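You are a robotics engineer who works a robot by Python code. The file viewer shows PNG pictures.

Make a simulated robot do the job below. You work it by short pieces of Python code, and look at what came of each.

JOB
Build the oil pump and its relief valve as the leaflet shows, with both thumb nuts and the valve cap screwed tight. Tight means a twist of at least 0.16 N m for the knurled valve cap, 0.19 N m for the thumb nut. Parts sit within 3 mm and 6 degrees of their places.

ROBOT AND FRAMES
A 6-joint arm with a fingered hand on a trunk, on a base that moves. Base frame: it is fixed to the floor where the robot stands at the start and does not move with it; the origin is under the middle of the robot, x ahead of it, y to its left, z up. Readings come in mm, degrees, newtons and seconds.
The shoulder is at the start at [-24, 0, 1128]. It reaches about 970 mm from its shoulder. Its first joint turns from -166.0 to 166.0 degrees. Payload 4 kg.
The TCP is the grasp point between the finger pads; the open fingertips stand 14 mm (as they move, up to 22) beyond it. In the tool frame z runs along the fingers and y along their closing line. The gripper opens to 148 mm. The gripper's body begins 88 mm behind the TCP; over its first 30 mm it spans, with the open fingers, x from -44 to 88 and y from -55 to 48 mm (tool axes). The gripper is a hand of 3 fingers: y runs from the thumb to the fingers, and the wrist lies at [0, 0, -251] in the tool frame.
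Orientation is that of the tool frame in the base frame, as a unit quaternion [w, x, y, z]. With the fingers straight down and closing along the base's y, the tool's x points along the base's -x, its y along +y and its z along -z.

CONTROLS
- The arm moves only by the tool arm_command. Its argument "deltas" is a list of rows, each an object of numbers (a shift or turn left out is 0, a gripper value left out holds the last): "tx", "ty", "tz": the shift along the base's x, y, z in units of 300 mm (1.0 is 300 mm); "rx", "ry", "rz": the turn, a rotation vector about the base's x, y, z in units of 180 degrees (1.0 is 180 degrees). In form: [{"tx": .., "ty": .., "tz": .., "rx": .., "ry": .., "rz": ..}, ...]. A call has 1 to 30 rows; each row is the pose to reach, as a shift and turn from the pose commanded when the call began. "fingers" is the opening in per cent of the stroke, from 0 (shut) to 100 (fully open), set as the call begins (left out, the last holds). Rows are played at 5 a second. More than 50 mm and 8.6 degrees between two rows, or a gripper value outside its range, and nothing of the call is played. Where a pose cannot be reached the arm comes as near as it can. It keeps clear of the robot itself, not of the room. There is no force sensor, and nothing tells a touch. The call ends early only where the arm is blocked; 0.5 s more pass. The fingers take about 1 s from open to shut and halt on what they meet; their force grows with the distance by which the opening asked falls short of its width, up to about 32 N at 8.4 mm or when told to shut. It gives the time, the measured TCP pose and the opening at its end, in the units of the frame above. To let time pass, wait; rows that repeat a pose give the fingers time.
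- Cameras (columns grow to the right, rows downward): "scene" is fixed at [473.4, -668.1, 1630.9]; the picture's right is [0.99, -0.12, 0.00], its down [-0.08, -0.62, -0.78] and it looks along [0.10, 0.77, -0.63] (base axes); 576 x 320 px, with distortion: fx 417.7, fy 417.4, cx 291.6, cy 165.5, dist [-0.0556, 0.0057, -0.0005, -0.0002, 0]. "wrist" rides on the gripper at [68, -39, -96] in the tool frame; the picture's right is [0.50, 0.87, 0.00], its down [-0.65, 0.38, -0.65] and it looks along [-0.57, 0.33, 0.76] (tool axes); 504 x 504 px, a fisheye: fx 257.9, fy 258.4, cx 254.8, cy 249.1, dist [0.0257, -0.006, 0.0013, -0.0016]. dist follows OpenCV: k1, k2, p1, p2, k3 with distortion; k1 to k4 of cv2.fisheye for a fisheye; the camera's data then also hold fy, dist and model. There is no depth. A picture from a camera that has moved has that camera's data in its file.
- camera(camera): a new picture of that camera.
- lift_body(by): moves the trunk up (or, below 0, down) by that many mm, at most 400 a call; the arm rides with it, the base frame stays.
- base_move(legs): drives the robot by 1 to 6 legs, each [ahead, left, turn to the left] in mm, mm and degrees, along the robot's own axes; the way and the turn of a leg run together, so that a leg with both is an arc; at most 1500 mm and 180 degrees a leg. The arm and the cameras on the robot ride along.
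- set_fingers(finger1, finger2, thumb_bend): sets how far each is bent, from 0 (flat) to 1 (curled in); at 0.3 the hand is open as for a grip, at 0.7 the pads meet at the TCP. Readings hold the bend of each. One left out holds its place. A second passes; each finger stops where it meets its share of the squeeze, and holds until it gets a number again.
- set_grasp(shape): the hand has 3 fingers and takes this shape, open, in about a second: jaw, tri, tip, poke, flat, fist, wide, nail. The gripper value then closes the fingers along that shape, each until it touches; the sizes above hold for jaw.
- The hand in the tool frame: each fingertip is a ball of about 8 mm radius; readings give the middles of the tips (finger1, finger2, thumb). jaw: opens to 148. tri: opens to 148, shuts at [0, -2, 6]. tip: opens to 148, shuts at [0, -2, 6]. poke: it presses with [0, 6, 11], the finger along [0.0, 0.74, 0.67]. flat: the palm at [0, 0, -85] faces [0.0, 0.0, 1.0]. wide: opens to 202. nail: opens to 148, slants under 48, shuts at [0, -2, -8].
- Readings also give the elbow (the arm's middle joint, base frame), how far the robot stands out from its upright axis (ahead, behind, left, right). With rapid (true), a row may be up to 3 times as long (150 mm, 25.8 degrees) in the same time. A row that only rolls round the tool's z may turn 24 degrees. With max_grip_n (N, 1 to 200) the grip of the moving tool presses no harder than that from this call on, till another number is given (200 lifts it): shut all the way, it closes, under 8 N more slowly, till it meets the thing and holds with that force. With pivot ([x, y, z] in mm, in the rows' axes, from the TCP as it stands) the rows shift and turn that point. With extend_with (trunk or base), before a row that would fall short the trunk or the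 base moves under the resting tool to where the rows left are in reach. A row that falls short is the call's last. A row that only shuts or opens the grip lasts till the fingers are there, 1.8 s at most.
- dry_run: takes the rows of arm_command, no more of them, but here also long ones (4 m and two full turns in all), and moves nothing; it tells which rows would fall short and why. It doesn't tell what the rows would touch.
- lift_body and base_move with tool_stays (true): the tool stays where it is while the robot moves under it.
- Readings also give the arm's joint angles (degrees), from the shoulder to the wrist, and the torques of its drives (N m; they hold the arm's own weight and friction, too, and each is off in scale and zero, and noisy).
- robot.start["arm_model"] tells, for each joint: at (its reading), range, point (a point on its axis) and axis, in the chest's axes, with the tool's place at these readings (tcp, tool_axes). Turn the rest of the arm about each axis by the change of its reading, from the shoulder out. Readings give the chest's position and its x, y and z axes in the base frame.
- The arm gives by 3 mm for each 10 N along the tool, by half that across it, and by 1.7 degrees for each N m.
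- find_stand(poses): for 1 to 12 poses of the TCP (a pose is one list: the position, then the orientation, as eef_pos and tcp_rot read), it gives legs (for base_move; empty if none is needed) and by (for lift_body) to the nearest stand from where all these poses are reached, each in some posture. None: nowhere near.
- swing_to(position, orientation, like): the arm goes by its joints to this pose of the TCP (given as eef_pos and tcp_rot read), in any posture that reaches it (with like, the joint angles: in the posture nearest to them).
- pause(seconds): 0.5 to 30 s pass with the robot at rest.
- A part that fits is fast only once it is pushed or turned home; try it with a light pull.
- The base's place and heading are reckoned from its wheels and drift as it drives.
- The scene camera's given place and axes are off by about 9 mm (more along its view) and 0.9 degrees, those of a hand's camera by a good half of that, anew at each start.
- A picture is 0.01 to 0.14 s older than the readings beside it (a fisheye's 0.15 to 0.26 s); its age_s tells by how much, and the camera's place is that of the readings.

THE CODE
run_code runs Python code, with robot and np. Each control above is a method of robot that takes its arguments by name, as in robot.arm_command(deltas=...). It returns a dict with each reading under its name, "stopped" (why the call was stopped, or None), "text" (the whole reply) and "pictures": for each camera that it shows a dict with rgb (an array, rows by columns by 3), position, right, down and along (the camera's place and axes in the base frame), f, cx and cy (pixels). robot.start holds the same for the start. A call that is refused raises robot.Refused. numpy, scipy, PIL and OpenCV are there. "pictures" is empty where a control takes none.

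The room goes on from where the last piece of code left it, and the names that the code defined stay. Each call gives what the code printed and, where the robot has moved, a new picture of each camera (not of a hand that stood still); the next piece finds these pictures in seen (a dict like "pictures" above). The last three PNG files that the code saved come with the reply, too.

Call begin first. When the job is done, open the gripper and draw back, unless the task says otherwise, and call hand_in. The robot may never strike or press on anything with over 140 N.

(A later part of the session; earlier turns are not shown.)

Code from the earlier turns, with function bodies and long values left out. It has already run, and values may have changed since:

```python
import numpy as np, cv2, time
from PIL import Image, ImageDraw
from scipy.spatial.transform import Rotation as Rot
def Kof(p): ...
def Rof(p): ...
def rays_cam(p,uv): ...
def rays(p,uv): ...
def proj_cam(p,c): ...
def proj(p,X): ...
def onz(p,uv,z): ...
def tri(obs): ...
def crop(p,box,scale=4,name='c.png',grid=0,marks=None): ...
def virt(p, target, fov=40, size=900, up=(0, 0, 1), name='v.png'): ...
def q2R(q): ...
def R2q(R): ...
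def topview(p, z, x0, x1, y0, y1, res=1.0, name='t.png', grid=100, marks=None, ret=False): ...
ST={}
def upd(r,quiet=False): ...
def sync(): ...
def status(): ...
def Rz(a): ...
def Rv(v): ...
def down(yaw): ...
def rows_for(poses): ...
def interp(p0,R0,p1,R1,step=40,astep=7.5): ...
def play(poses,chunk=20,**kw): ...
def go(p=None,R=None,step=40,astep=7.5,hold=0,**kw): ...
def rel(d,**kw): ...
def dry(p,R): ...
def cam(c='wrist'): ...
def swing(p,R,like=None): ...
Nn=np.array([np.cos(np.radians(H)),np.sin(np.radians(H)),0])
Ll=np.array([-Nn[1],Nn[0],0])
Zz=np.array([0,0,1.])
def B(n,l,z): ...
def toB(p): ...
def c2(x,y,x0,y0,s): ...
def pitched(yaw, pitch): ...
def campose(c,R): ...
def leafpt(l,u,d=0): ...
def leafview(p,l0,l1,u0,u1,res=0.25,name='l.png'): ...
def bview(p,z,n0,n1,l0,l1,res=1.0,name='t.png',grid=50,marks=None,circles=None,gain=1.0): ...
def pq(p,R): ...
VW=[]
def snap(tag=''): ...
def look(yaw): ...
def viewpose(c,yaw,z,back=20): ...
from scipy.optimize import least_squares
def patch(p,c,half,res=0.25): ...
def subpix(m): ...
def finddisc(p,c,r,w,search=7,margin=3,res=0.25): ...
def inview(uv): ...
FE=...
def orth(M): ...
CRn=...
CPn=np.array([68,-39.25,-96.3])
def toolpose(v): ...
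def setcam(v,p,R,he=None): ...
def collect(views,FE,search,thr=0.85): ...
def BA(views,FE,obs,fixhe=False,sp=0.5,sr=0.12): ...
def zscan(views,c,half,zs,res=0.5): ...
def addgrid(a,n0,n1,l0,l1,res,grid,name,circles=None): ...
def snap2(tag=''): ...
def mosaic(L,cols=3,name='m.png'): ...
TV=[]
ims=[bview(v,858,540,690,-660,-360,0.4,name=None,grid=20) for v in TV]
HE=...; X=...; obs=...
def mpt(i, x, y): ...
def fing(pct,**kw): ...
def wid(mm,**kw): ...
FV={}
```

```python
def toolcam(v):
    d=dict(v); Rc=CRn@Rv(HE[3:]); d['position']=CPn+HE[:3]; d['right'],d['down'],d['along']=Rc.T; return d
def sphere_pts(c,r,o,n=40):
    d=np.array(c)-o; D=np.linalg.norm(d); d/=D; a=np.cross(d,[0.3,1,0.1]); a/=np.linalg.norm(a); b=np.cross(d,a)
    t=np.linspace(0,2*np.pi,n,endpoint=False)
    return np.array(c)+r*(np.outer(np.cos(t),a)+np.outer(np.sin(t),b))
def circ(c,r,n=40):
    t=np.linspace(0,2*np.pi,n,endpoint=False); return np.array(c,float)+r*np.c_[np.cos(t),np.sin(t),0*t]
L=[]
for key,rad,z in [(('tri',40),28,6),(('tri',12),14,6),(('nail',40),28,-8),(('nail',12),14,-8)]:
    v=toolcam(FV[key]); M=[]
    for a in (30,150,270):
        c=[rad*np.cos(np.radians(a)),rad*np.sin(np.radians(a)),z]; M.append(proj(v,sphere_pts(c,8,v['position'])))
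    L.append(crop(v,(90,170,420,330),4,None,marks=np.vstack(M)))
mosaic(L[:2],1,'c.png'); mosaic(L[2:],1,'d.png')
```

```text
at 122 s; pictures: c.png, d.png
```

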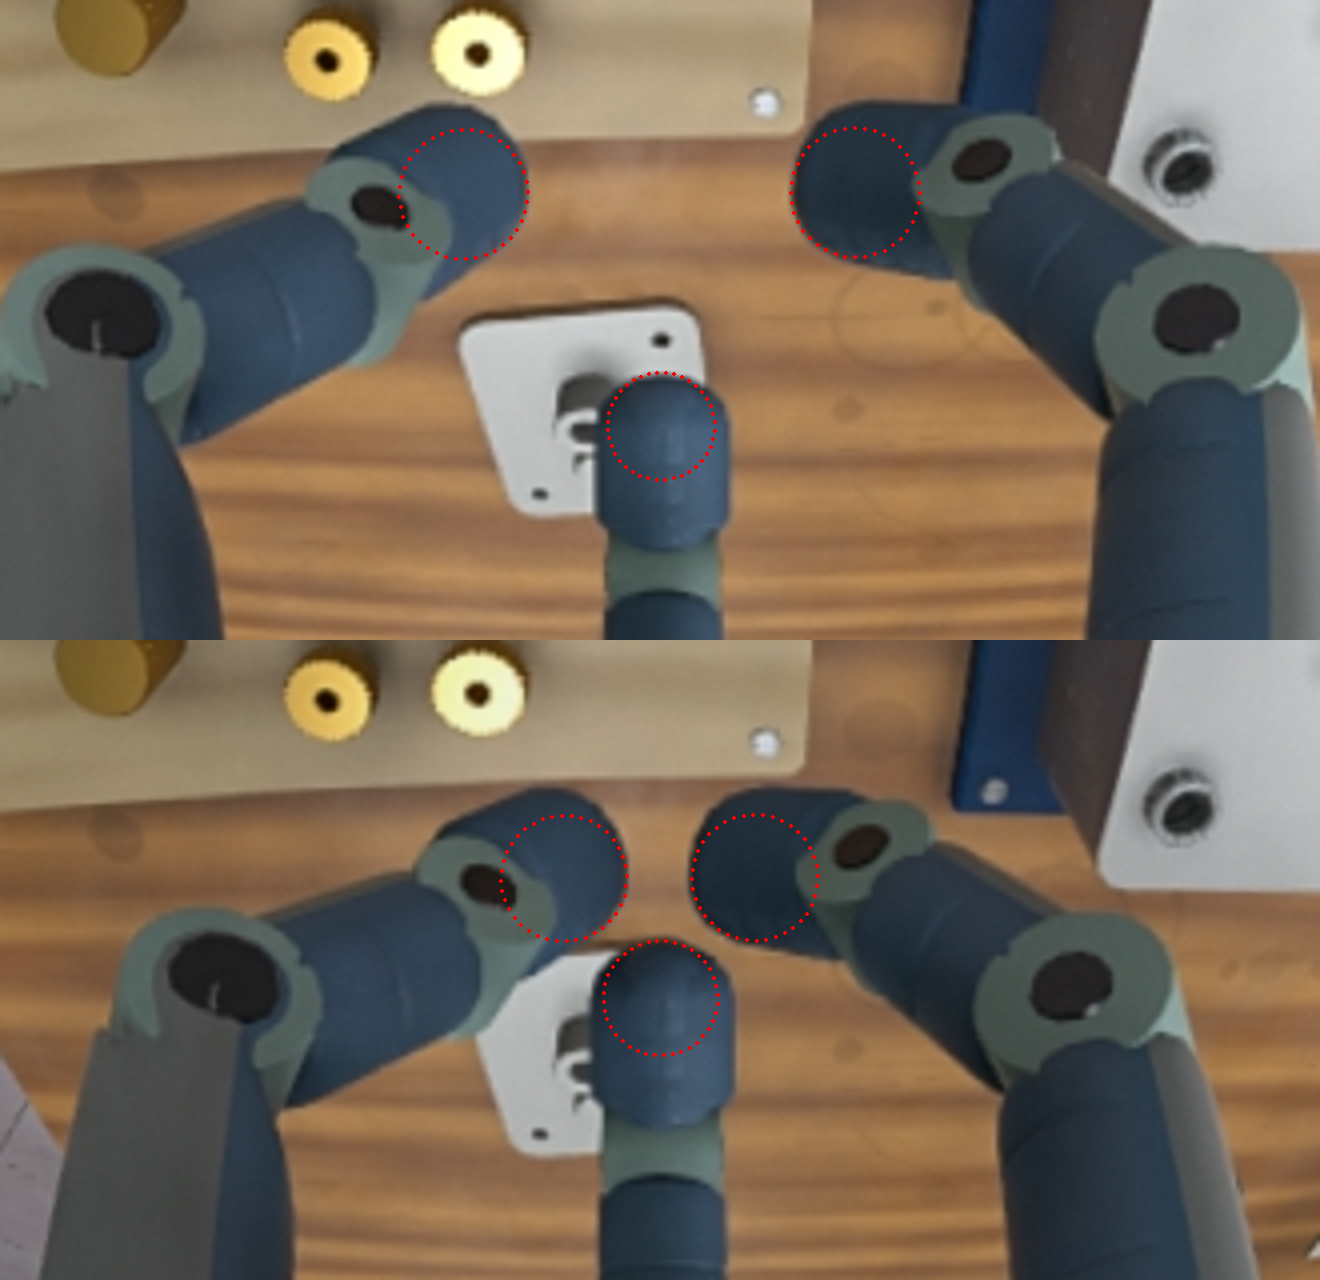

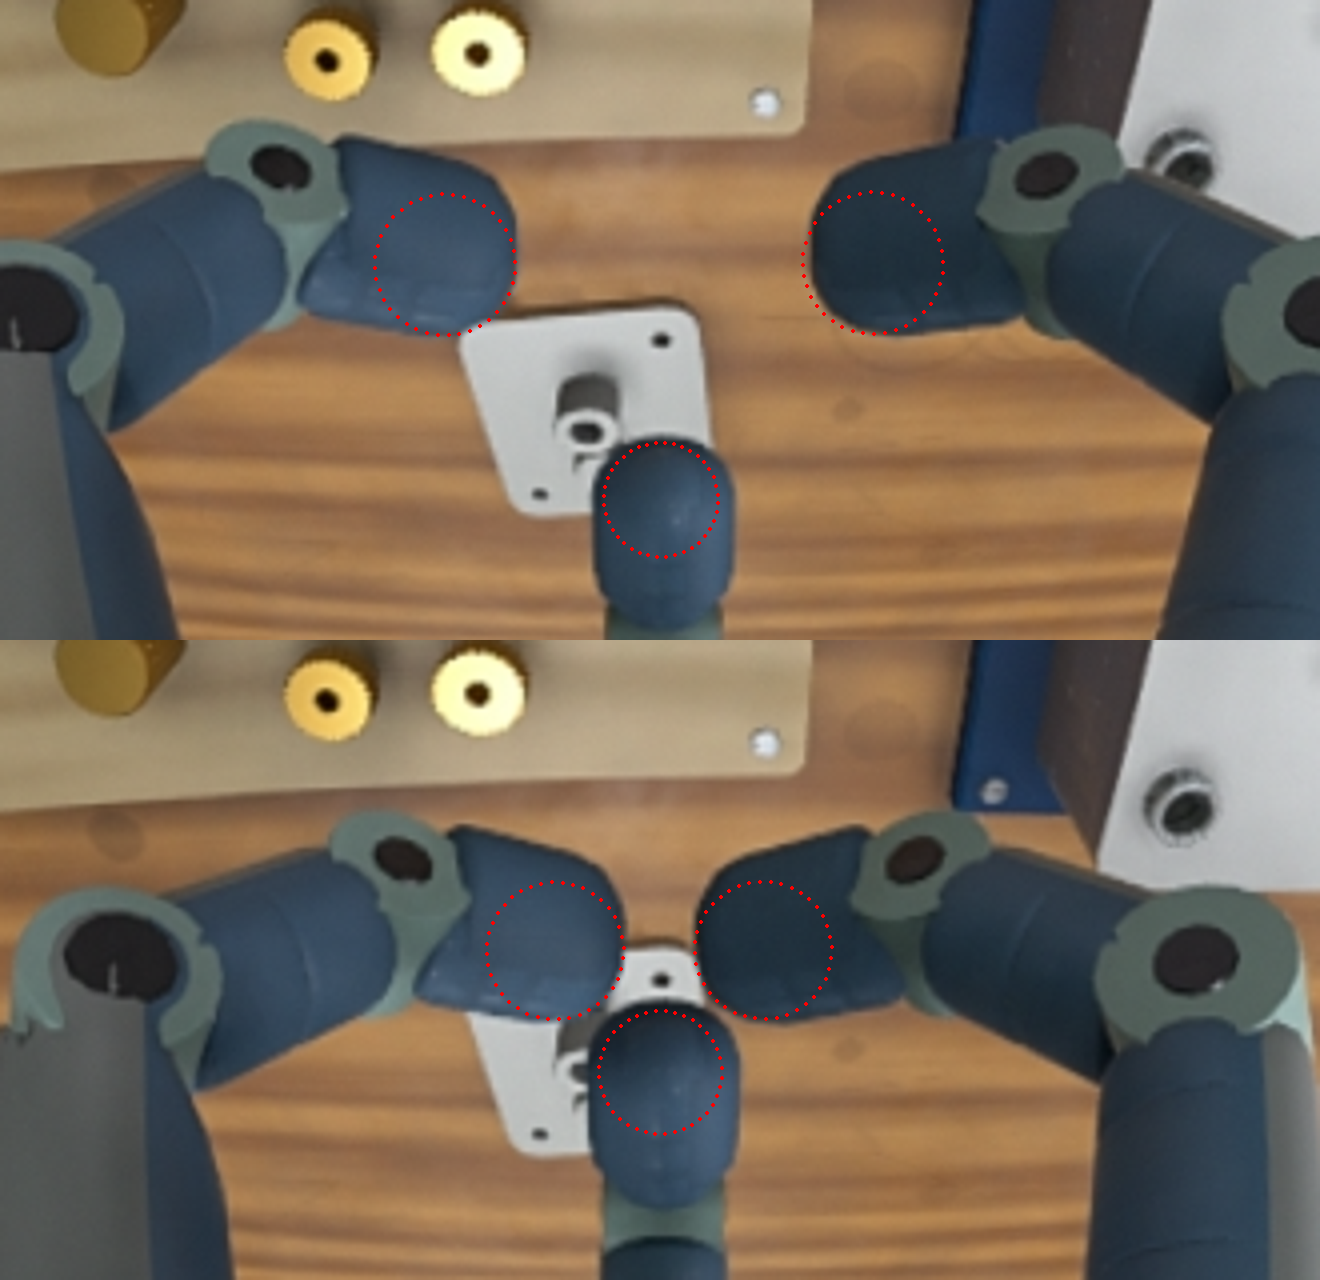

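```python
def fingerside(v,off=0,res=0.2,az=30):
    v=toolcam(v); e=np.array([np.cos(np.radians(az)),np.sin(np.radians(az)),0]); nrm=np.array([e[1],-e[0],0])*(1 if az==30 else -1)
    rs=np.arange(-10,90,res); zs=np.arange(-50,30,res); Rg,Zg=np.meshgrid(rs,zs)
    X=Rg[...,None]*e+Zg[...,None]*Zz+off*nrm
    uv=proj(v,X.reshape(-1,3)).reshape(Rg.shape+(2,)).astype(np.float32)
    im=Image.fromarray(cv2.remap(v['rgb'],uv[...,0],uv[...,1],cv2.INTER_CUBIC)); d=ImageDraw.Draw(im)
    for r in range(0,90,10):
        d.text(((r+10)/res,2),str(r),fill=(255,255,0))
        for z in range(-40,30,10):
            x=(r+10)/res; y=(z+50)/res; d.line([x-2,y,x+2,y],fill=(0,255,255)); d.line([x,y-2,x,y+2],fill=(0,255,255))
            if r==0: d.text((2,y-4),str(z),fill=(255,255,0))
    return im
mosaic([fingerside(FV[sh,w],9) for sh in('tri','nail') for w in (40,24,12)],3)
```

```text
at 122 s; pictures: m.png
```

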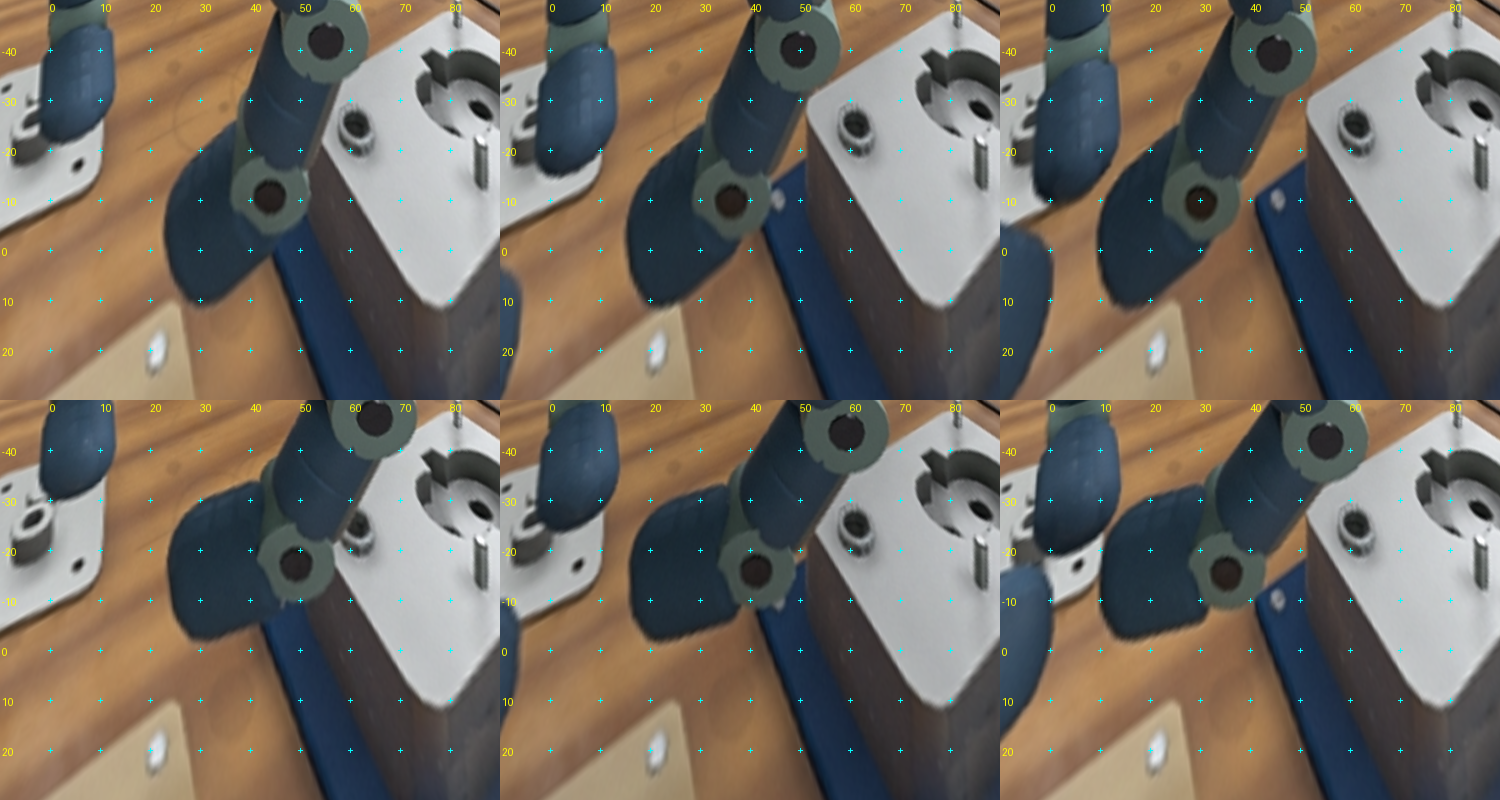

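```python
def side(v,c,z0,z1,half=20,res=0.2,grid=5):
    # vertical plane through c=(n,l), facing the camera
    C=B(c[0],c[1],0); d=C-v['position']; d[2]=0; d/=np.linalg.norm(d); e=np.array([d[1],-d[0],0])
    rs=np.arange(-half,half,res); zs=np.arange(z1,z0,-res); Rg,Zg=np.meshgrid(rs,zs)
    X=C+Rg[...,None]*e+Zg[...,None]*Zz
    uv=proj(v,X.reshape(-1,3)).reshape(Rg.shape+(2,)).astype(np.float32)
    im=Image.fromarray(cv2.remap(v['rgb'],uv[...,0],uv[...,1],cv2.INTER_CUBIC)); d=ImageDraw.Draw(im)
    for z in range(int(np.ceil(z0/grid)*grid),int(z1),grid):
        y=(z1-z)/res; d.text((2,y-4),str(z),fill=(255,255,0))
        for r in range(-int(half//grid)*grid+grid,int(half),grid):
            x=(r+half)/res; d.line([x-1,y,x+1,y],fill=(0,255,255) if r else (255,0,0)); d.line([x,y-1,x,y+1],fill=(0,255,255) if r else (255,0,0))
    return im
S1=(657,-152.3); S2=(598.5,-235.7); VB=(643,-274)
L=[side(VW[i],c,875,930) for c in (S1,S2,VB) for i in (0,9,10,13,2,7)]
mosaic(L,6,'c.png')
L=[side(TV[i],c,830,915,22) for c,ii in (((572,-405.4),(1,6,7,4,0,5)),((572.3,-475),(1,6,7,4,3,5))) for i in ii]
mosaic(L,6,'d.png')
```

```text
at 122 s; pictures: c.png, d.png
```

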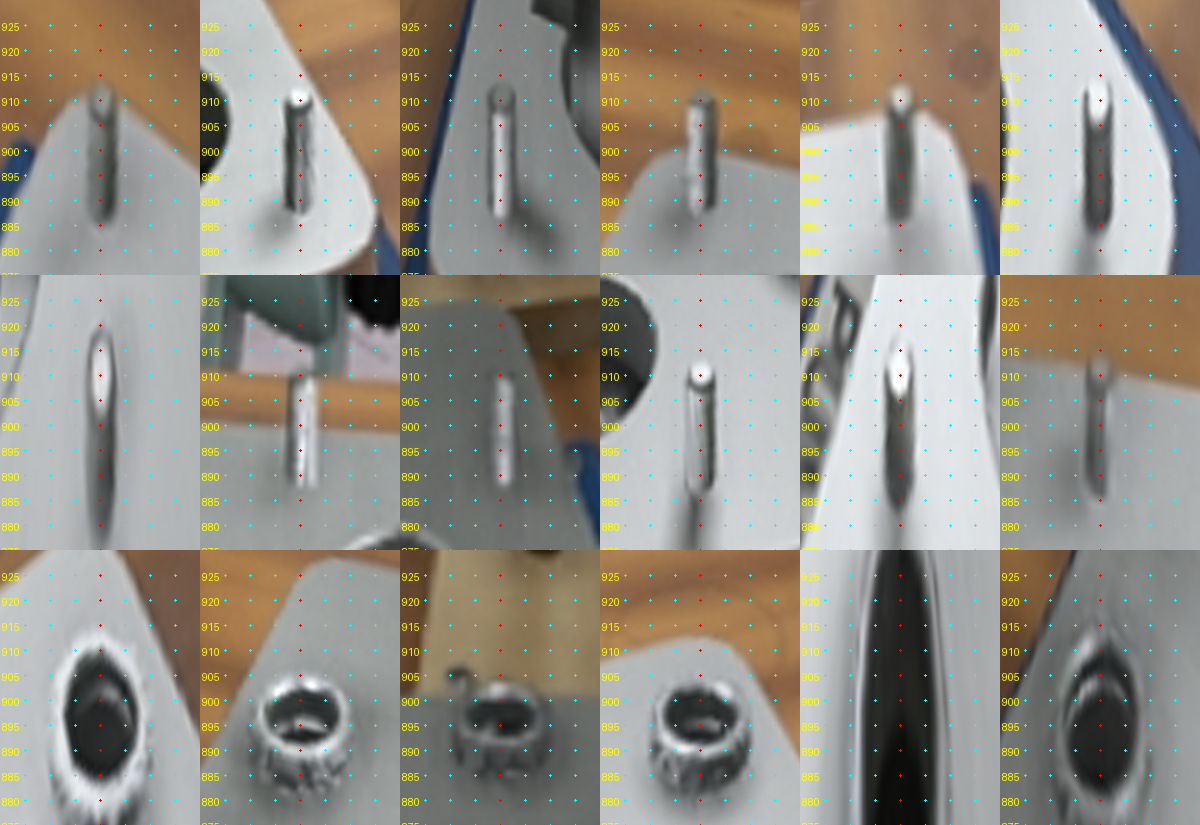

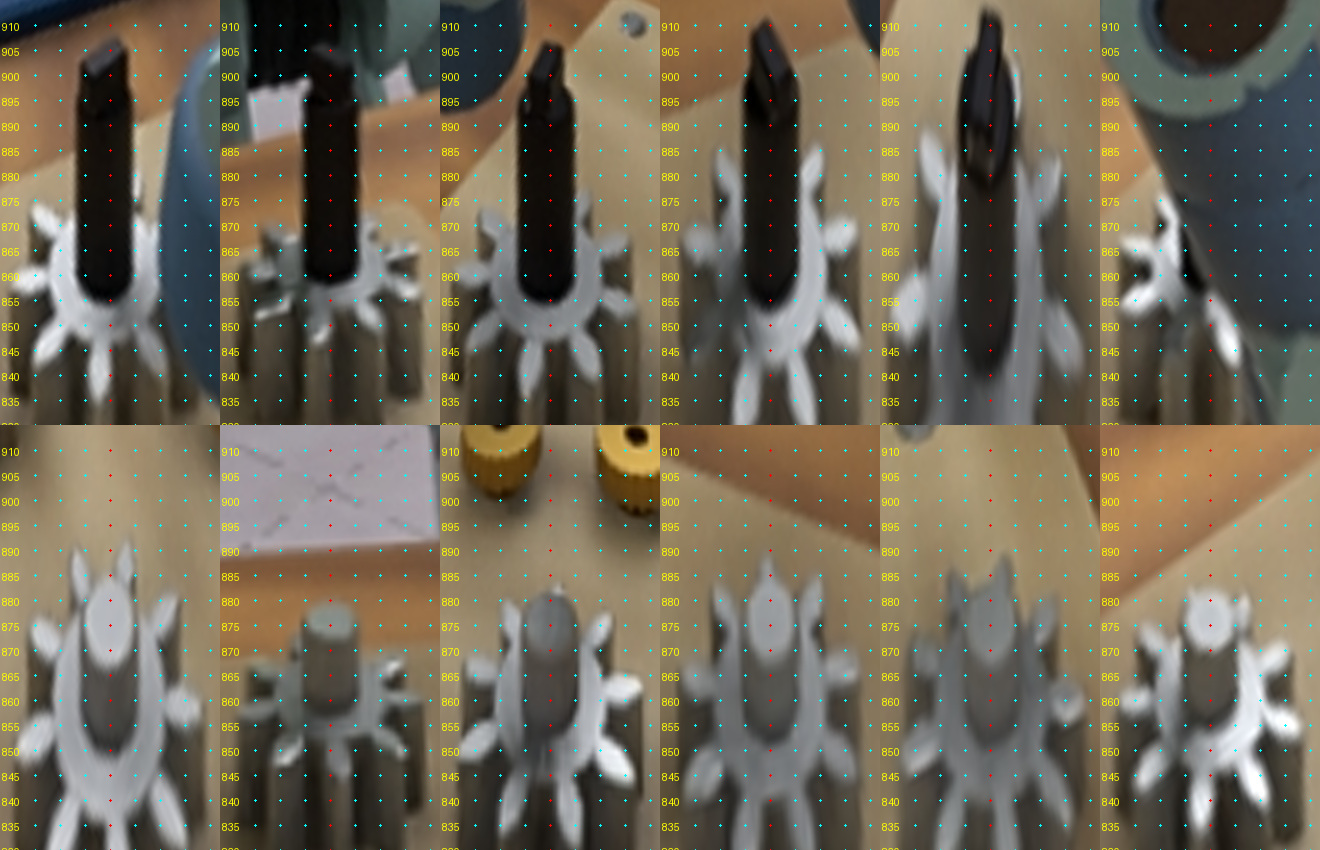

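```python
def meanview(views,c,half,res=0.15,name='t.png',grid=5,circles=None,fn=np.mean):
    n0,n1,l0,l1=c[0]-half,c[0]+half,c[1]-half,c[1]+half
    ims=[np.array(bview(v,c[2],n0,n1,l0,l1,res,name=None,grid=0)).astype(float) for v in views]
    return addgrid(fn(ims,0),n0,n1,l0,l1,res,grid,name,circles)
def gearpts(c,ph):
    # points on tooth tops (bright) and in gaps
    a=np.radians(ph+40*np.arange(9))[:,None]
    r=np.array([13,14,15,16,17,18])[None,:]
    T=np.stack([c[0]+r*np.cos(a),c[1]+r*np.sin(a)],-1).reshape(-1,2)
    return T
def gear_outline(c,ph):
    prof=[(11.4,2.2),(13,2.35),(14.8,2.6),(15.75,2.4),(17,1.9),(18.2,1.3),(19.25,0.6)]
    P=[];N=[]
    for k in range(9):
        a=np.radians(ph+40*k); e=np.array([np.cos(a),np.sin(a)]); t=np.array([-e[1],e[0]])
        for r,h in prof[1:]:
            for s in(1,-1): P.append(c[:2]+r*e+s*h*t); N.append(s*t)
        P.append(c[:2]+19.25*e); N.append(e)
        a2=a+np.radians(20); e2=np.array([np.cos(a2),np.sin(a2)]); P.append(c[:2]+11.4*e2); N.append(e2)
    return np.array(P),np.array(N)
from scipy.ndimage import map_coordinates
from scipy.optimize import minimize
def samp(g,v,P,z):
    uv=proj(v,P[:,:1]*Nn+P[:,1:2]*Ll+z*Zz); return map_coordinates(g,[uv[:,1],uv[:,0]],order=1)
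def fitgear(views,c0,fixz=False,fixc=False):
    G=[v['rgb'][...,2].astype(float) for v in views]
    def sc(x):
        P,N=gear_outline(np.array(x[:2]),x[3]); s=0
        for g,v in zip(G,views):
            d=samp(g,v,P-0.8*N,x[2])-samp(g,v,P+0.8*N,x[2]); s+=np.mean(np.clip(d,-30,30))
        return -s/len(views)
    best=min(((sc([c0[0]+a,c0[1]+b,c0[2],ph]),[c0[0]+a,c0[1]+b,c0[2],ph]) for ph in range(0,40,3) for a in(-1,0,1) for b in(-1,0,1)),key=lambda t:t[0])
    m=np.array([not fixc,not fixc,not fixz,True],float); x0=np.array(best[1],float)
    if fixc: x0[:2]=c0[:2]
    s=minimize(lambda y:sc(x0+y*m),np.zeros(4),method='Nelder-Mead',options=dict(initial_simplex=np.vstack([np.zeros(4),np.diag([.5,.5,.5,2])]),xatol=0.02,fatol=0.005))
    return x0+s.x*m,-s.fun
g1=fitgear([TV[i] for i in (0,1,2,3,4,7)],[572,-404.5,861]); g2=fitgear(TV,[572.3,-475,861]); print(g1,g2)
L=[]
for g,vs in((g1,[TV[i] for i in (0,1,2,3,4,7)]),(g2,TV)):
    P,N=gear_outline(g[0][:2],g[0][3]); L.append(meanview(vs,g[0][:3],25,0.08,None,circles=[(p[0],p[1],0.1) for p in P]))
mosaic(L,2)
```

```text
(array([ 571.15, -404.94,  860.79,    5.54]), np.float64(20.010279735403824)) (array([ 572.16, -474.86,  860.88,    1.03]), np.float64(22.55806674247245))
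at 122 s; pictures: m.png
```

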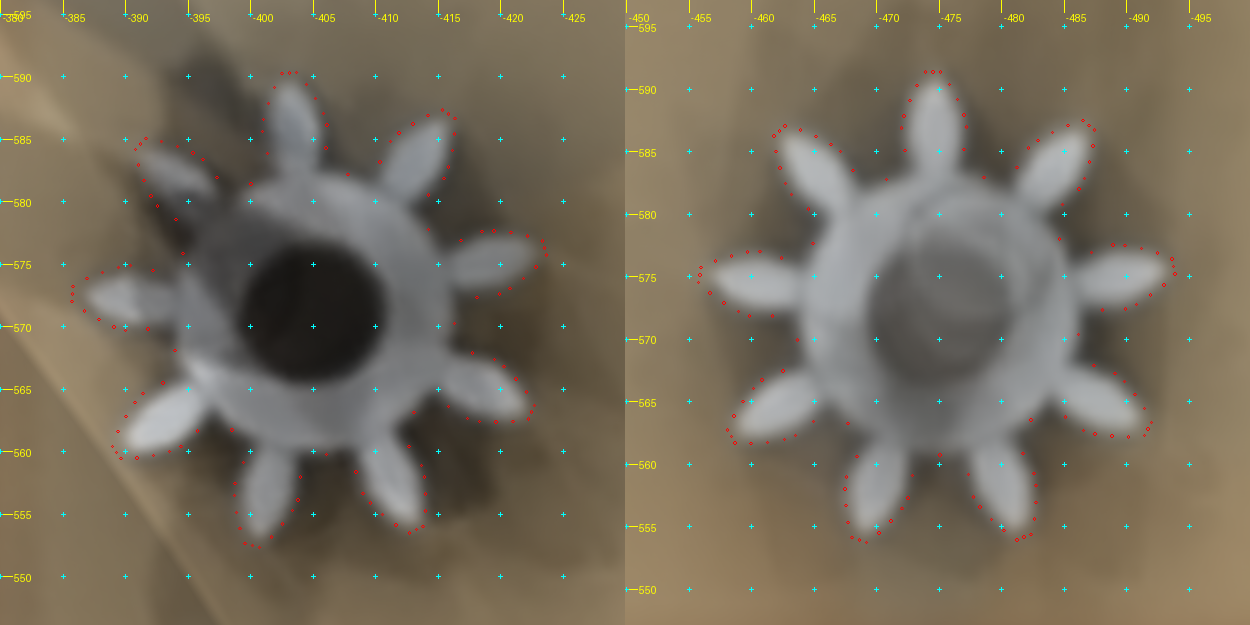

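```python
BM=np.stack([Nn,Ll,Zz])   # bench coords @ BM -> base
PY=np.radians(0.94); PO=np.array([627.64,-193.95])
Pe=np.array([[np.cos(PY),np.sin(PY)],[-np.sin(PY),np.cos(PY)]])  # pump (a,b) @ Pe + PO
def P2B(ab): return np.array(ab,float)@Pe+PO
def B2P(nl): return (np.array(nl,float)-PO)@Pe.T
def edge_off(v,P,N,rng=3.0,w=None,minmag=8,tang=1.0):
    # P,N (k,3) in bench coords. offset (mm) of strongest edge along N
    s=np.arange(-rng-1,rng+1.01,0.1); T=np.cross(N,[0,0,1.]); 
    img=v['rgb'].astype(np.float32); acc=0
    for t in(-tang,0,tang):
        X=(P[:,None,:]+s[None,:,None]*N[:,None,:]+t*T[:,None,:])@BM
        uv=proj(v,X.reshape(-1,3)).reshape(len(P),len(s),2).astype(np.float32)
        acc=acc+cv2.remap(img,uv[...,0],uv[...,1],cv2.INTER_CUBIC)/3
    acc=cv2.GaussianBlur(acc,(15,1),3)
    d=(acc[:,10:]-acc[:,:-10]); sm=s[5:-5]
    m=np.linalg.norm(d,axis=2) if w is None else d@np.array(w,np.float32)
    j=m.argmax(1); mag=m[np.arange(len(P)),j]
    off=np.zeros(len(P))
    for i in range(len(P)):
        lo=hi=j[i]
        while lo>0 and m[i,lo-1]>0.6*mag[i]: lo-=1
        while hi<len(sm)-1 and m[i,hi+1]>0.6*mag[i]: hi+=1
        ww=m[i,lo:hi+1]-0.6*mag[i]; off[i]=(ww@sm[lo:hi+1])/max(ww.sum(),1e-9)
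    uv=proj(v,P@BM)
    ok=(mag>minmag)&(np.abs(off)<rng)&(np.hypot(uv[:,0]-255,uv[:,1]-249)<285)&(uv[:,0]>3)&(uv[:,0]<500)&(uv[:,1]>3)&(uv[:,1]<415)
    return off,ok,mag
def seg(a,b,nrm,z,step=4,frame=P2B,E=None):
    a=np.array(a,float);b=np.array(b,float); k=int(np.linalg.norm(b-a)/step)+1
    ab=np.linspace(a,b,k); return np.c_[frame(ab),np.full(k,z)],np.tile(np.r_[np.array(nrm)@(Pe if E is None else E),0],(k,1))
def arc(c,r,a0,a1,z,step=3):
    k=int(abs(np.radians(a1-a0))*r/step)+1; t=np.radians(np.linspace(a0,a1,k)); e=np.c_[np.cos(t),np.sin(t)]
    return np.c_[P2B(np.array(c)+r*e),np.full(k,z)],np.c_[e@Pe,np.zeros(k)]
ZT=889.4
def pump_edges(z=ZT):
    return dict(far=seg((43.7,42),(43.7,-84),(1,0),z),near=seg((-43.7,42),(-43.7,-84),(-1,0),z),left=seg((-30,55.5),(30,55.5),(0,1),z),right=seg((-30,-98.2),(30,-98.2),(0,-1),z),
      pl=arc((0,15.8),19.8,-10,190,z),pr=arc((0,-15.8),19.8,170,370,z),pf=seg((28.4,-5),(28.4,5),(1,0),z,2),pn=seg((-28.4,-5),(-28.4,5),(-1,0),z,2))
for k,(P,N) in pump_edges().items():
    o=[]
    for v in VW[:15]:
        off,ok,mag=edge_off(v,P,N,2,minmag=12); o.append(np.median(off[ok]) if ok.sum()>3 else np.nan)
    print(k,np.round(o,2),np.nanmedian(o).round(2))
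print(B2P([S1,S2,VB]))
```

```text
far [ 0.19  0.11  0.17  0.04  0.09  0.32  0.25 -0.02  0.12  0.03  0.14  0.18  0.42  0.39  0.12] 0.14
near [-0.02  0.19  0.18  0.08  0.12  0.5   0.22  0.01  0.03  0.18  0.65 -0.05 -0.3  -0.09  0.18] 0.12
left [ 0.22  0.27  0.15  0.16  0.17  0.39  0.1   0.15  0.12  0.14  0.38  0.13  0.01  0.17 -0.01] 0.15
right [-0.   -0.26 -0.29  0.03  0.11  0.29  0.08 -0.35 -0.14 -0.46 -0.39 -0.03  0.15  0.08  0.07] -0.0
pl [-0.13 -0.05 -0.17 -0.08  0.12  0.27  0.07 -0.1  -0.14 -0.03 -0.11 -0.07 -0.09 -0.23 -0.12] -0.09
pr [ 0.31  0.46  0.48  0.41  0.01 -0.14 -0.29  0.11  0.19 -0.4  -0.46  0.77  0.17 -0.03  0.23] 0.17
pf [-0.73 -0.31 -0.21 -0.4   0.03  0.17  0.45  0.67  0.53 -0.07  0.09  0.08  0.76 -0.8   0.01] 0.03
pn [ 0.04  0.13  0.2   0.32  0.44 -0.26 -0.22 -0.35 -0.43  0.31 -0.11  0.06 -0.24 -0.15  0.19] 0.04
[[ 30.04  41.16]
 [-29.82 -41.27]
 [ 14.04 -80.29]]
at 122 s; pictures: none, as the robot has not moved
```

```python
def pump_model(z=ZT,pocket=True):
    E=dict(far=seg((43.85,42),(43.85,-84),(1,0),z),near=seg((-43.85,42),(-43.85,-84),(-1,0),z),left=seg((-30,55.65),(30,55.65),(0,1),z),right=seg((-30,-98.2),(30,-98.2),(0,-1),z))
    return E
def locate(v,edges=None,feats=('b1','b2','b3','b4','ts','hs','ch','ch2','n1','n2'),verbose=True,sp=0.5,sr=0.08):
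    p0,R0=toolpose(v); x=np.zeros(6); setcam(v,p0,R0)
    for it,rng in enumerate((2.5,1.2)):
        EO=[];DO=[]
        for k,(P,N) in (edges or {}).items():
            off,ok,mag=edge_off(v,P,N,rng,w=[0,-0.5,-0.5],minmag=12)
            if ok.sum()>=3: EO.append((proj(v,(P+off[:,None]*N)[ok]@BM),P[ok],N[ok]))
        for k in feats:
            c,r,w=FE[k]
            if inview(proj(v,B(*c))[0]):
                q,uv,s=finddisc(v,c,r,w,rng+0.5)
                if s>0.88: DO.append((k,uv))
        def f(x):
            setcam(v,p0+x[:3],Rv(x[3:])@R0); res=[x[:3]/sp,x[3:]/sr]
            for uv,P,N in EO:
                Q=toB(onz(v,uv,P[0,2])); res.append(np.sum((Q-P)*N,1)/0.3/max(1,np.sqrt(len(P)/5)))
            for k,uv in DO: res.append((proj(v,B(*FE[k][0]))[0]-uv)/0.25)
            return np.concatenate(res)
        s=least_squares(f,x,loss='soft_l1',f_scale=1.5); x=s.x; r=f(x)
    if verbose: print('  loc: tcp',toB(v['tp']),'-cmd',toB(v['tp']-v['cp']),'-read',toB(x[:3]),'rot-cmd',toB(np.degrees(Rot.from_matrix(v['tR']@v['cR'].T).as_rotvec())),'n',sum(len(e[0]) for e in EO),[k for k,_ in DO],'rms %.2f'%np.sqrt(np.mean(r[6:]**2) if len(r)>6 else 0))
    return v
upd(robot.set_grasp(shape='tri')); wid(30)
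G1=np.array([571.15,-404.85]); G2=np.array([572.2,-474.9])
go(B(*G1,930),look(0)); v=locate(snap2(),pump_model())
go(B(*G1,885),step=10); v=locate(snap2(),pump_model()); status()
crop(v,(130,100,380,330),5,'c.png',marks=proj(v,np.array([B(*G1,z) for z in (861,879,894,904)])))
```

```text
loc: tcp [ 570.03 -404.38  929.89] -cmd [-1.12  0.47 -0.11] -read [ 0.02  0.17 -0.42] rot-cmd [-0.11 -0.08 -0.  ] n 57 ['b2', 'ts', 'ch2'] rms 0.30
  loc: tcp [ 571.97 -404.36  884.9 ] -cmd [ 0.82  0.49 -0.1 ] -read [ 0.49  0.23 -0.15] rot-cmd [-0.1  -0.04 -0.07] n 45 ['b2', 'ts', 'ch2', 'n1'] rms 0.56
t 128.5 pos [699.6  -0.4 883.6] cmd [700.08  -0.37 885.  ] rot err [ 0.12 -0.11 -0.03] grip 29.6 tri bend [0.62, 0.62, 0.62]
  joints [23.7, 30.1, 0.0, 109.8, 5.5, 33.2, -87.8] torq [1.52, -20.96, 0.11, -5.48, -0.05, 0.29, -0.01] tips [[19.4, 11.8, 5.7], [-19.8, 10.8, 5.6], [0.3, -22.5, 5.9]]
at 129 s; pictures: scene, wrist, c.png
```

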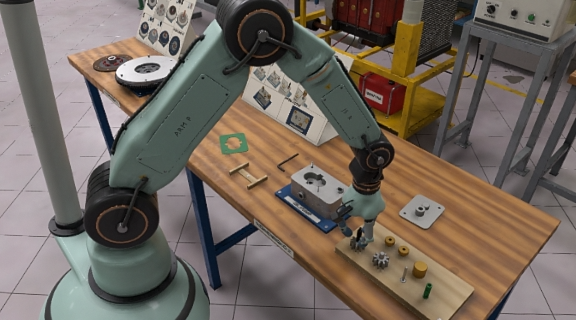

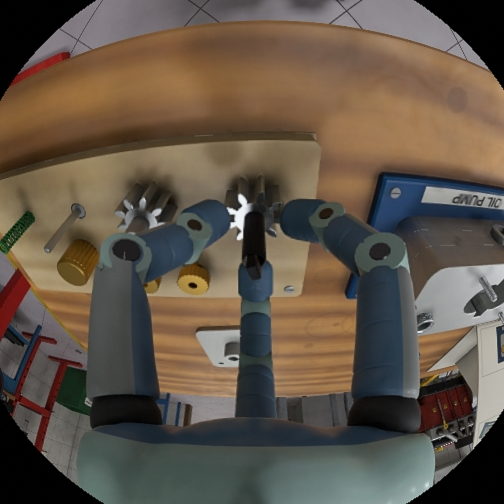

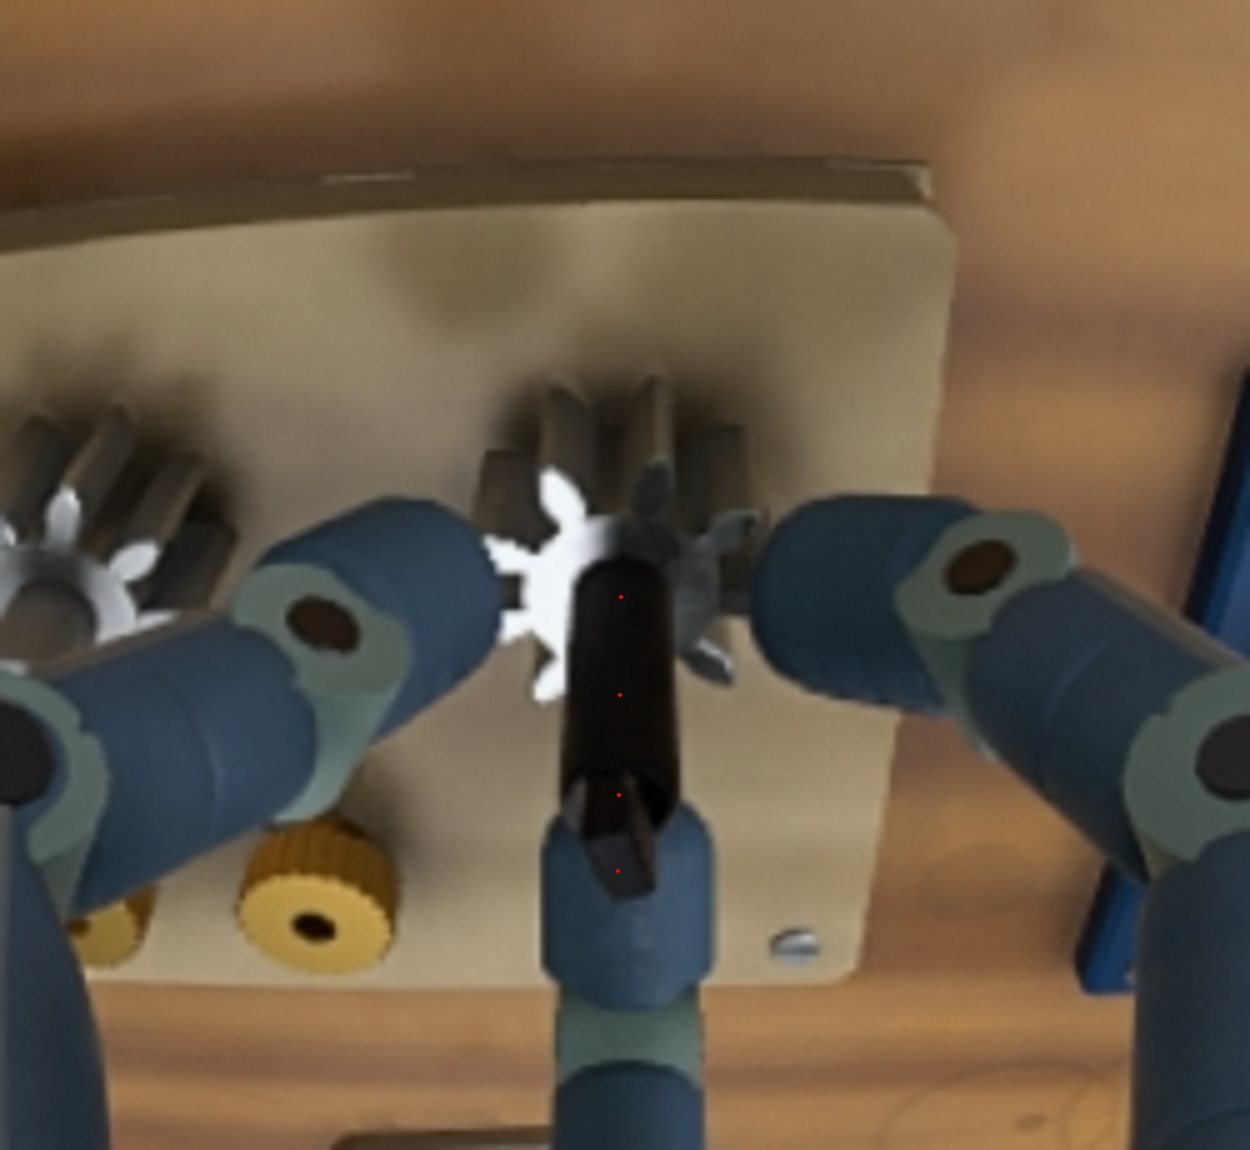

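```python
def servo(target,edges=None,tol=0.25,n=4,gain=1.0,**kw):
    for i in range(n+1):
        v=locate(snap2(),edges,**kw); e=np.array(target,float)-toB(v['tp'])
        if np.linalg.norm(e[:2])<tol and abs(e[2])<0.6 or i==n: return v
        go(ST['cp']+gain*e@BM)
v=servo([*G1,885],pump_model())
```

```text
loc: tcp [ 571.96 -404.36  884.96] -cmd [ 0.81  0.49 -0.04] -read [ 0.48  0.23 -0.09] rot-cmd [-0.12 -0.04 -0.08] n 44 ['b2', 'ts', 'ch2', 'n1'] rms 0.54
  loc: tcp [ 571.37 -405.11  884.91] -cmd [ 1.04  0.24 -0.13] -read [0.23 0.36 0.05] rot-cmd [-0.1  -0.06 -0.05] n 40 ['b2', 'ts', 'ch2', 'n1'] rms 0.51
  loc: tcp [ 571.35 -405.11  884.91] -cmd [ 1.24 -0.02 -0.21] -read [0.21 0.36 0.1 ] rot-cmd [-0.1  -0.05 -0.06] n 39 ['b2', 'ts', 'ch2', 'n1'] rms 0.51
  loc: tcp [ 571.38 -405.1   884.92] -cmd [ 1.47 -0.27 -0.3 ] -read [0.23 0.36 0.11] rot-cmd [-0.1  -0.05 -0.05] n 40 ['b2', 'ts', 'ch2', 'n1'] rms 0.50
  loc: tcp [ 570.65 -404.5   884.9 ] -cmd [ 0.97  0.09 -0.39] -read [-0.09 -0.09 -0.28] rot-cmd [-0.1  -0.09 -0.  ] n 47 ['b2', 'ts', 'ch2', 'n1'] rms 0.53
at 133 s; pictures: scene, wrist
```

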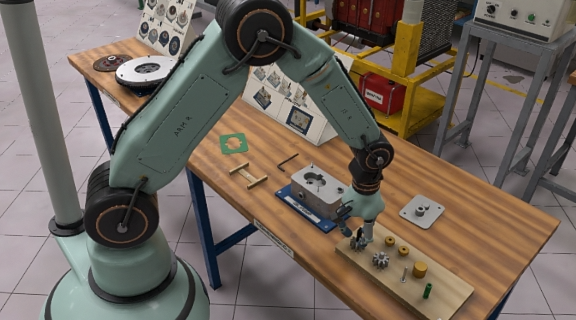

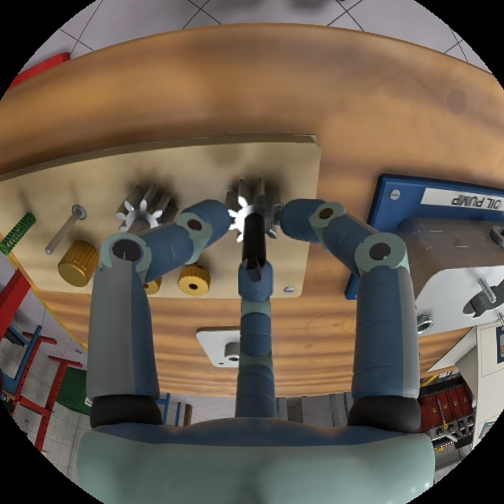

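```python
def servo(target,edges=None,tol=0.3,n=3,**kw):
    sg=1
    for i in range(n+1):
        v=locate(snap2(),edges,**kw); e=np.array(target,float)-toB(v['tp'])
        if np.linalg.norm(e[:2])<tol and abs(e[2])<0.7 or i==n: return v
        q=ST['cp']+e@BM
        if np.linalg.norm(e)<1.2: go(q+[0,0,1.5])
        go(q)
v=servo([*G1,885],pump_model())
r=fing(0,max_grip_n=20); robot.pause(seconds=0.5); v=locate(snap2(),pump_model()); status()
crop(v,(130,100,380,330),5,'c.png',marks=proj(v,np.array([B(*G1,z) for z in (861,879,894,904)])))
```

```text
loc: tcp [ 570.64 -404.5   884.92] -cmd [ 0.96  0.08 -0.38] -read [-0.07 -0.05 -0.21] rot-cmd [-0.11 -0.08 -0.  ] n 46 ['b2', 'ts', 'ch2', 'n1'] rms 0.52
  loc: tcp [ 570.62 -404.53  884.96] -cmd [ 0.43  0.41 -0.42] -read [ 0.01 -0.03 -0.27] rot-cmd [-0.1  -0.08 -0.02] n 44 ['b2', 'ts', 'ch2', 'n1'] rms 0.52
  loc: tcp [ 571.63 -404.6   885.14] -cmd [ 0.91  0.65 -0.28] -read [-0.04  0.55 -0.02] rot-cmd [-0.07 -0.05 -0.04] n 48 ['b2', 'ts', 'ch2', 'n1'] rms 0.70
  loc: tcp [ 571.64 -404.7   885.28] -cmd [ 1.4   0.81 -0.  ] -read [-0.61  0.68 -0.38] rot-cmd [-0.06 -0.05 -0.02] n 47 ['b2', 'ts', 'ch2', 'n1'] rms 0.46
  loc: tcp [ 571.7  -404.92  885.11] -cmd [ 1.46  0.58 -0.17] -read [-0.54  0.68 -0.35] rot-cmd [-0.12 -0.05 -0.01] n 56 ['b2', 'ts', 'ch2'] rms 0.66
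t 139.9 pos [700.9   0.1 885.6] cmd [699.72  -1.43 885.28] rot err [ 0.01 -0.11 -0.03] grip 5.7 tri bend [0.68, 0.68, 0.69]
  joints [23.7, 30.0, 0.0, 109.9, 5.5, 33.2, -87.7] torq [0.82, -20.79, 0.21, -5.44, 0.11, 0.46, -0.01] tips [[10.0, 5.7, 6.1], [-9.1, 5.9, 5.6], [0.1, -10.0, 5.5]]
at 140 s; pictures: scene, wrist, c.png
```

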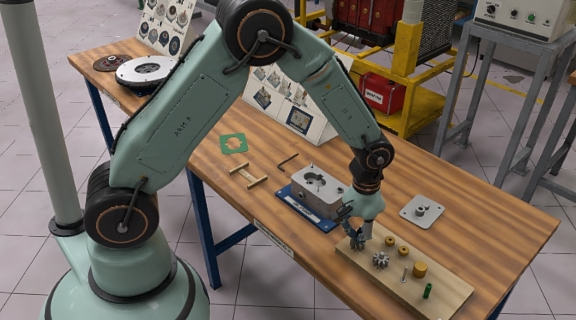

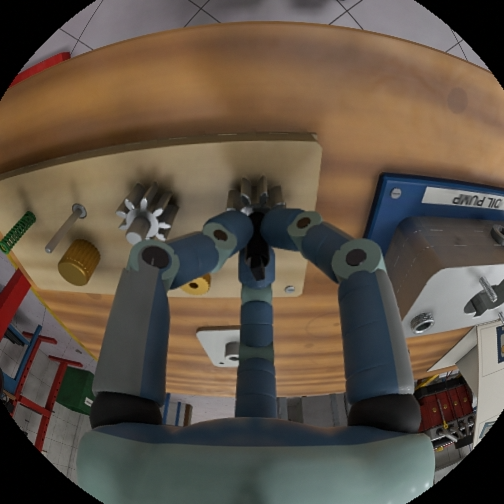

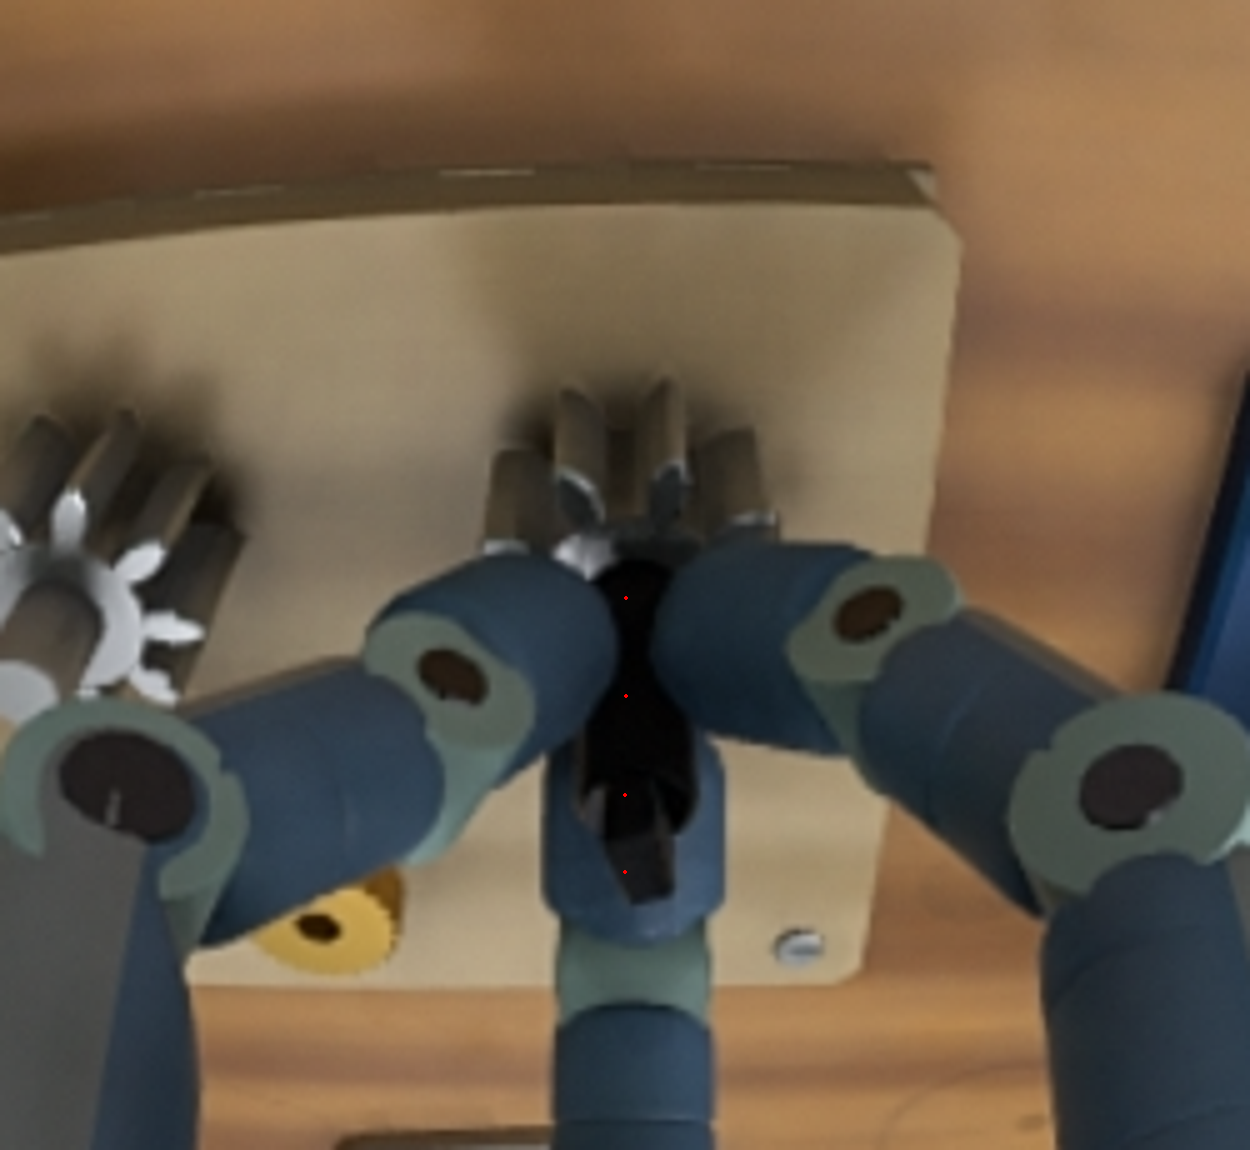

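```python
rel([0,0,30],step=5); rel([0,0,60],step=20); v=locate(snap2(),pump_model()); status()
VG=v
crop(v,(200,150,310,300),8,'c.png',grid=10,marks=proj(toolcam(v),np.array([[0,0,z] for z in (-19,-9,6,24,45,60)])))
s=cam('scene'); crop(s,(310,130,410,260),8,'d.png')
```

```text
loc: tcp [ 571.45 -404.98  974.58] -cmd [ 1.21  0.53 -0.7 ] -read [ 0.14 -0.02 -0.23] rot-cmd [-0.08 -0.08  0.01] n 88 ['b1', 'b2', 'ch2', 'n2'] rms 0.40
t 143.2 pos [699.8   0.7 975. ] cmd [699.72  -1.43 975.28] rot err [ 0.01 -0.11 -0.03] grip 5.9 tri bend [0.69, 0.69, 0.69]
  joints [24.3, 20.4, 0.0, 107.8, 4.4, 44.9, -86.9] torq [1.36, -19.33, 0.19, -6.97, -0.03, 0.27, -0.01] tips [[9.8, 6.1, 5.1], [-9.1, 5.9, 5.6], [0.1, -10.0, 5.5]]
at 143 s; pictures: scene, wrist, c.png, d.png
```

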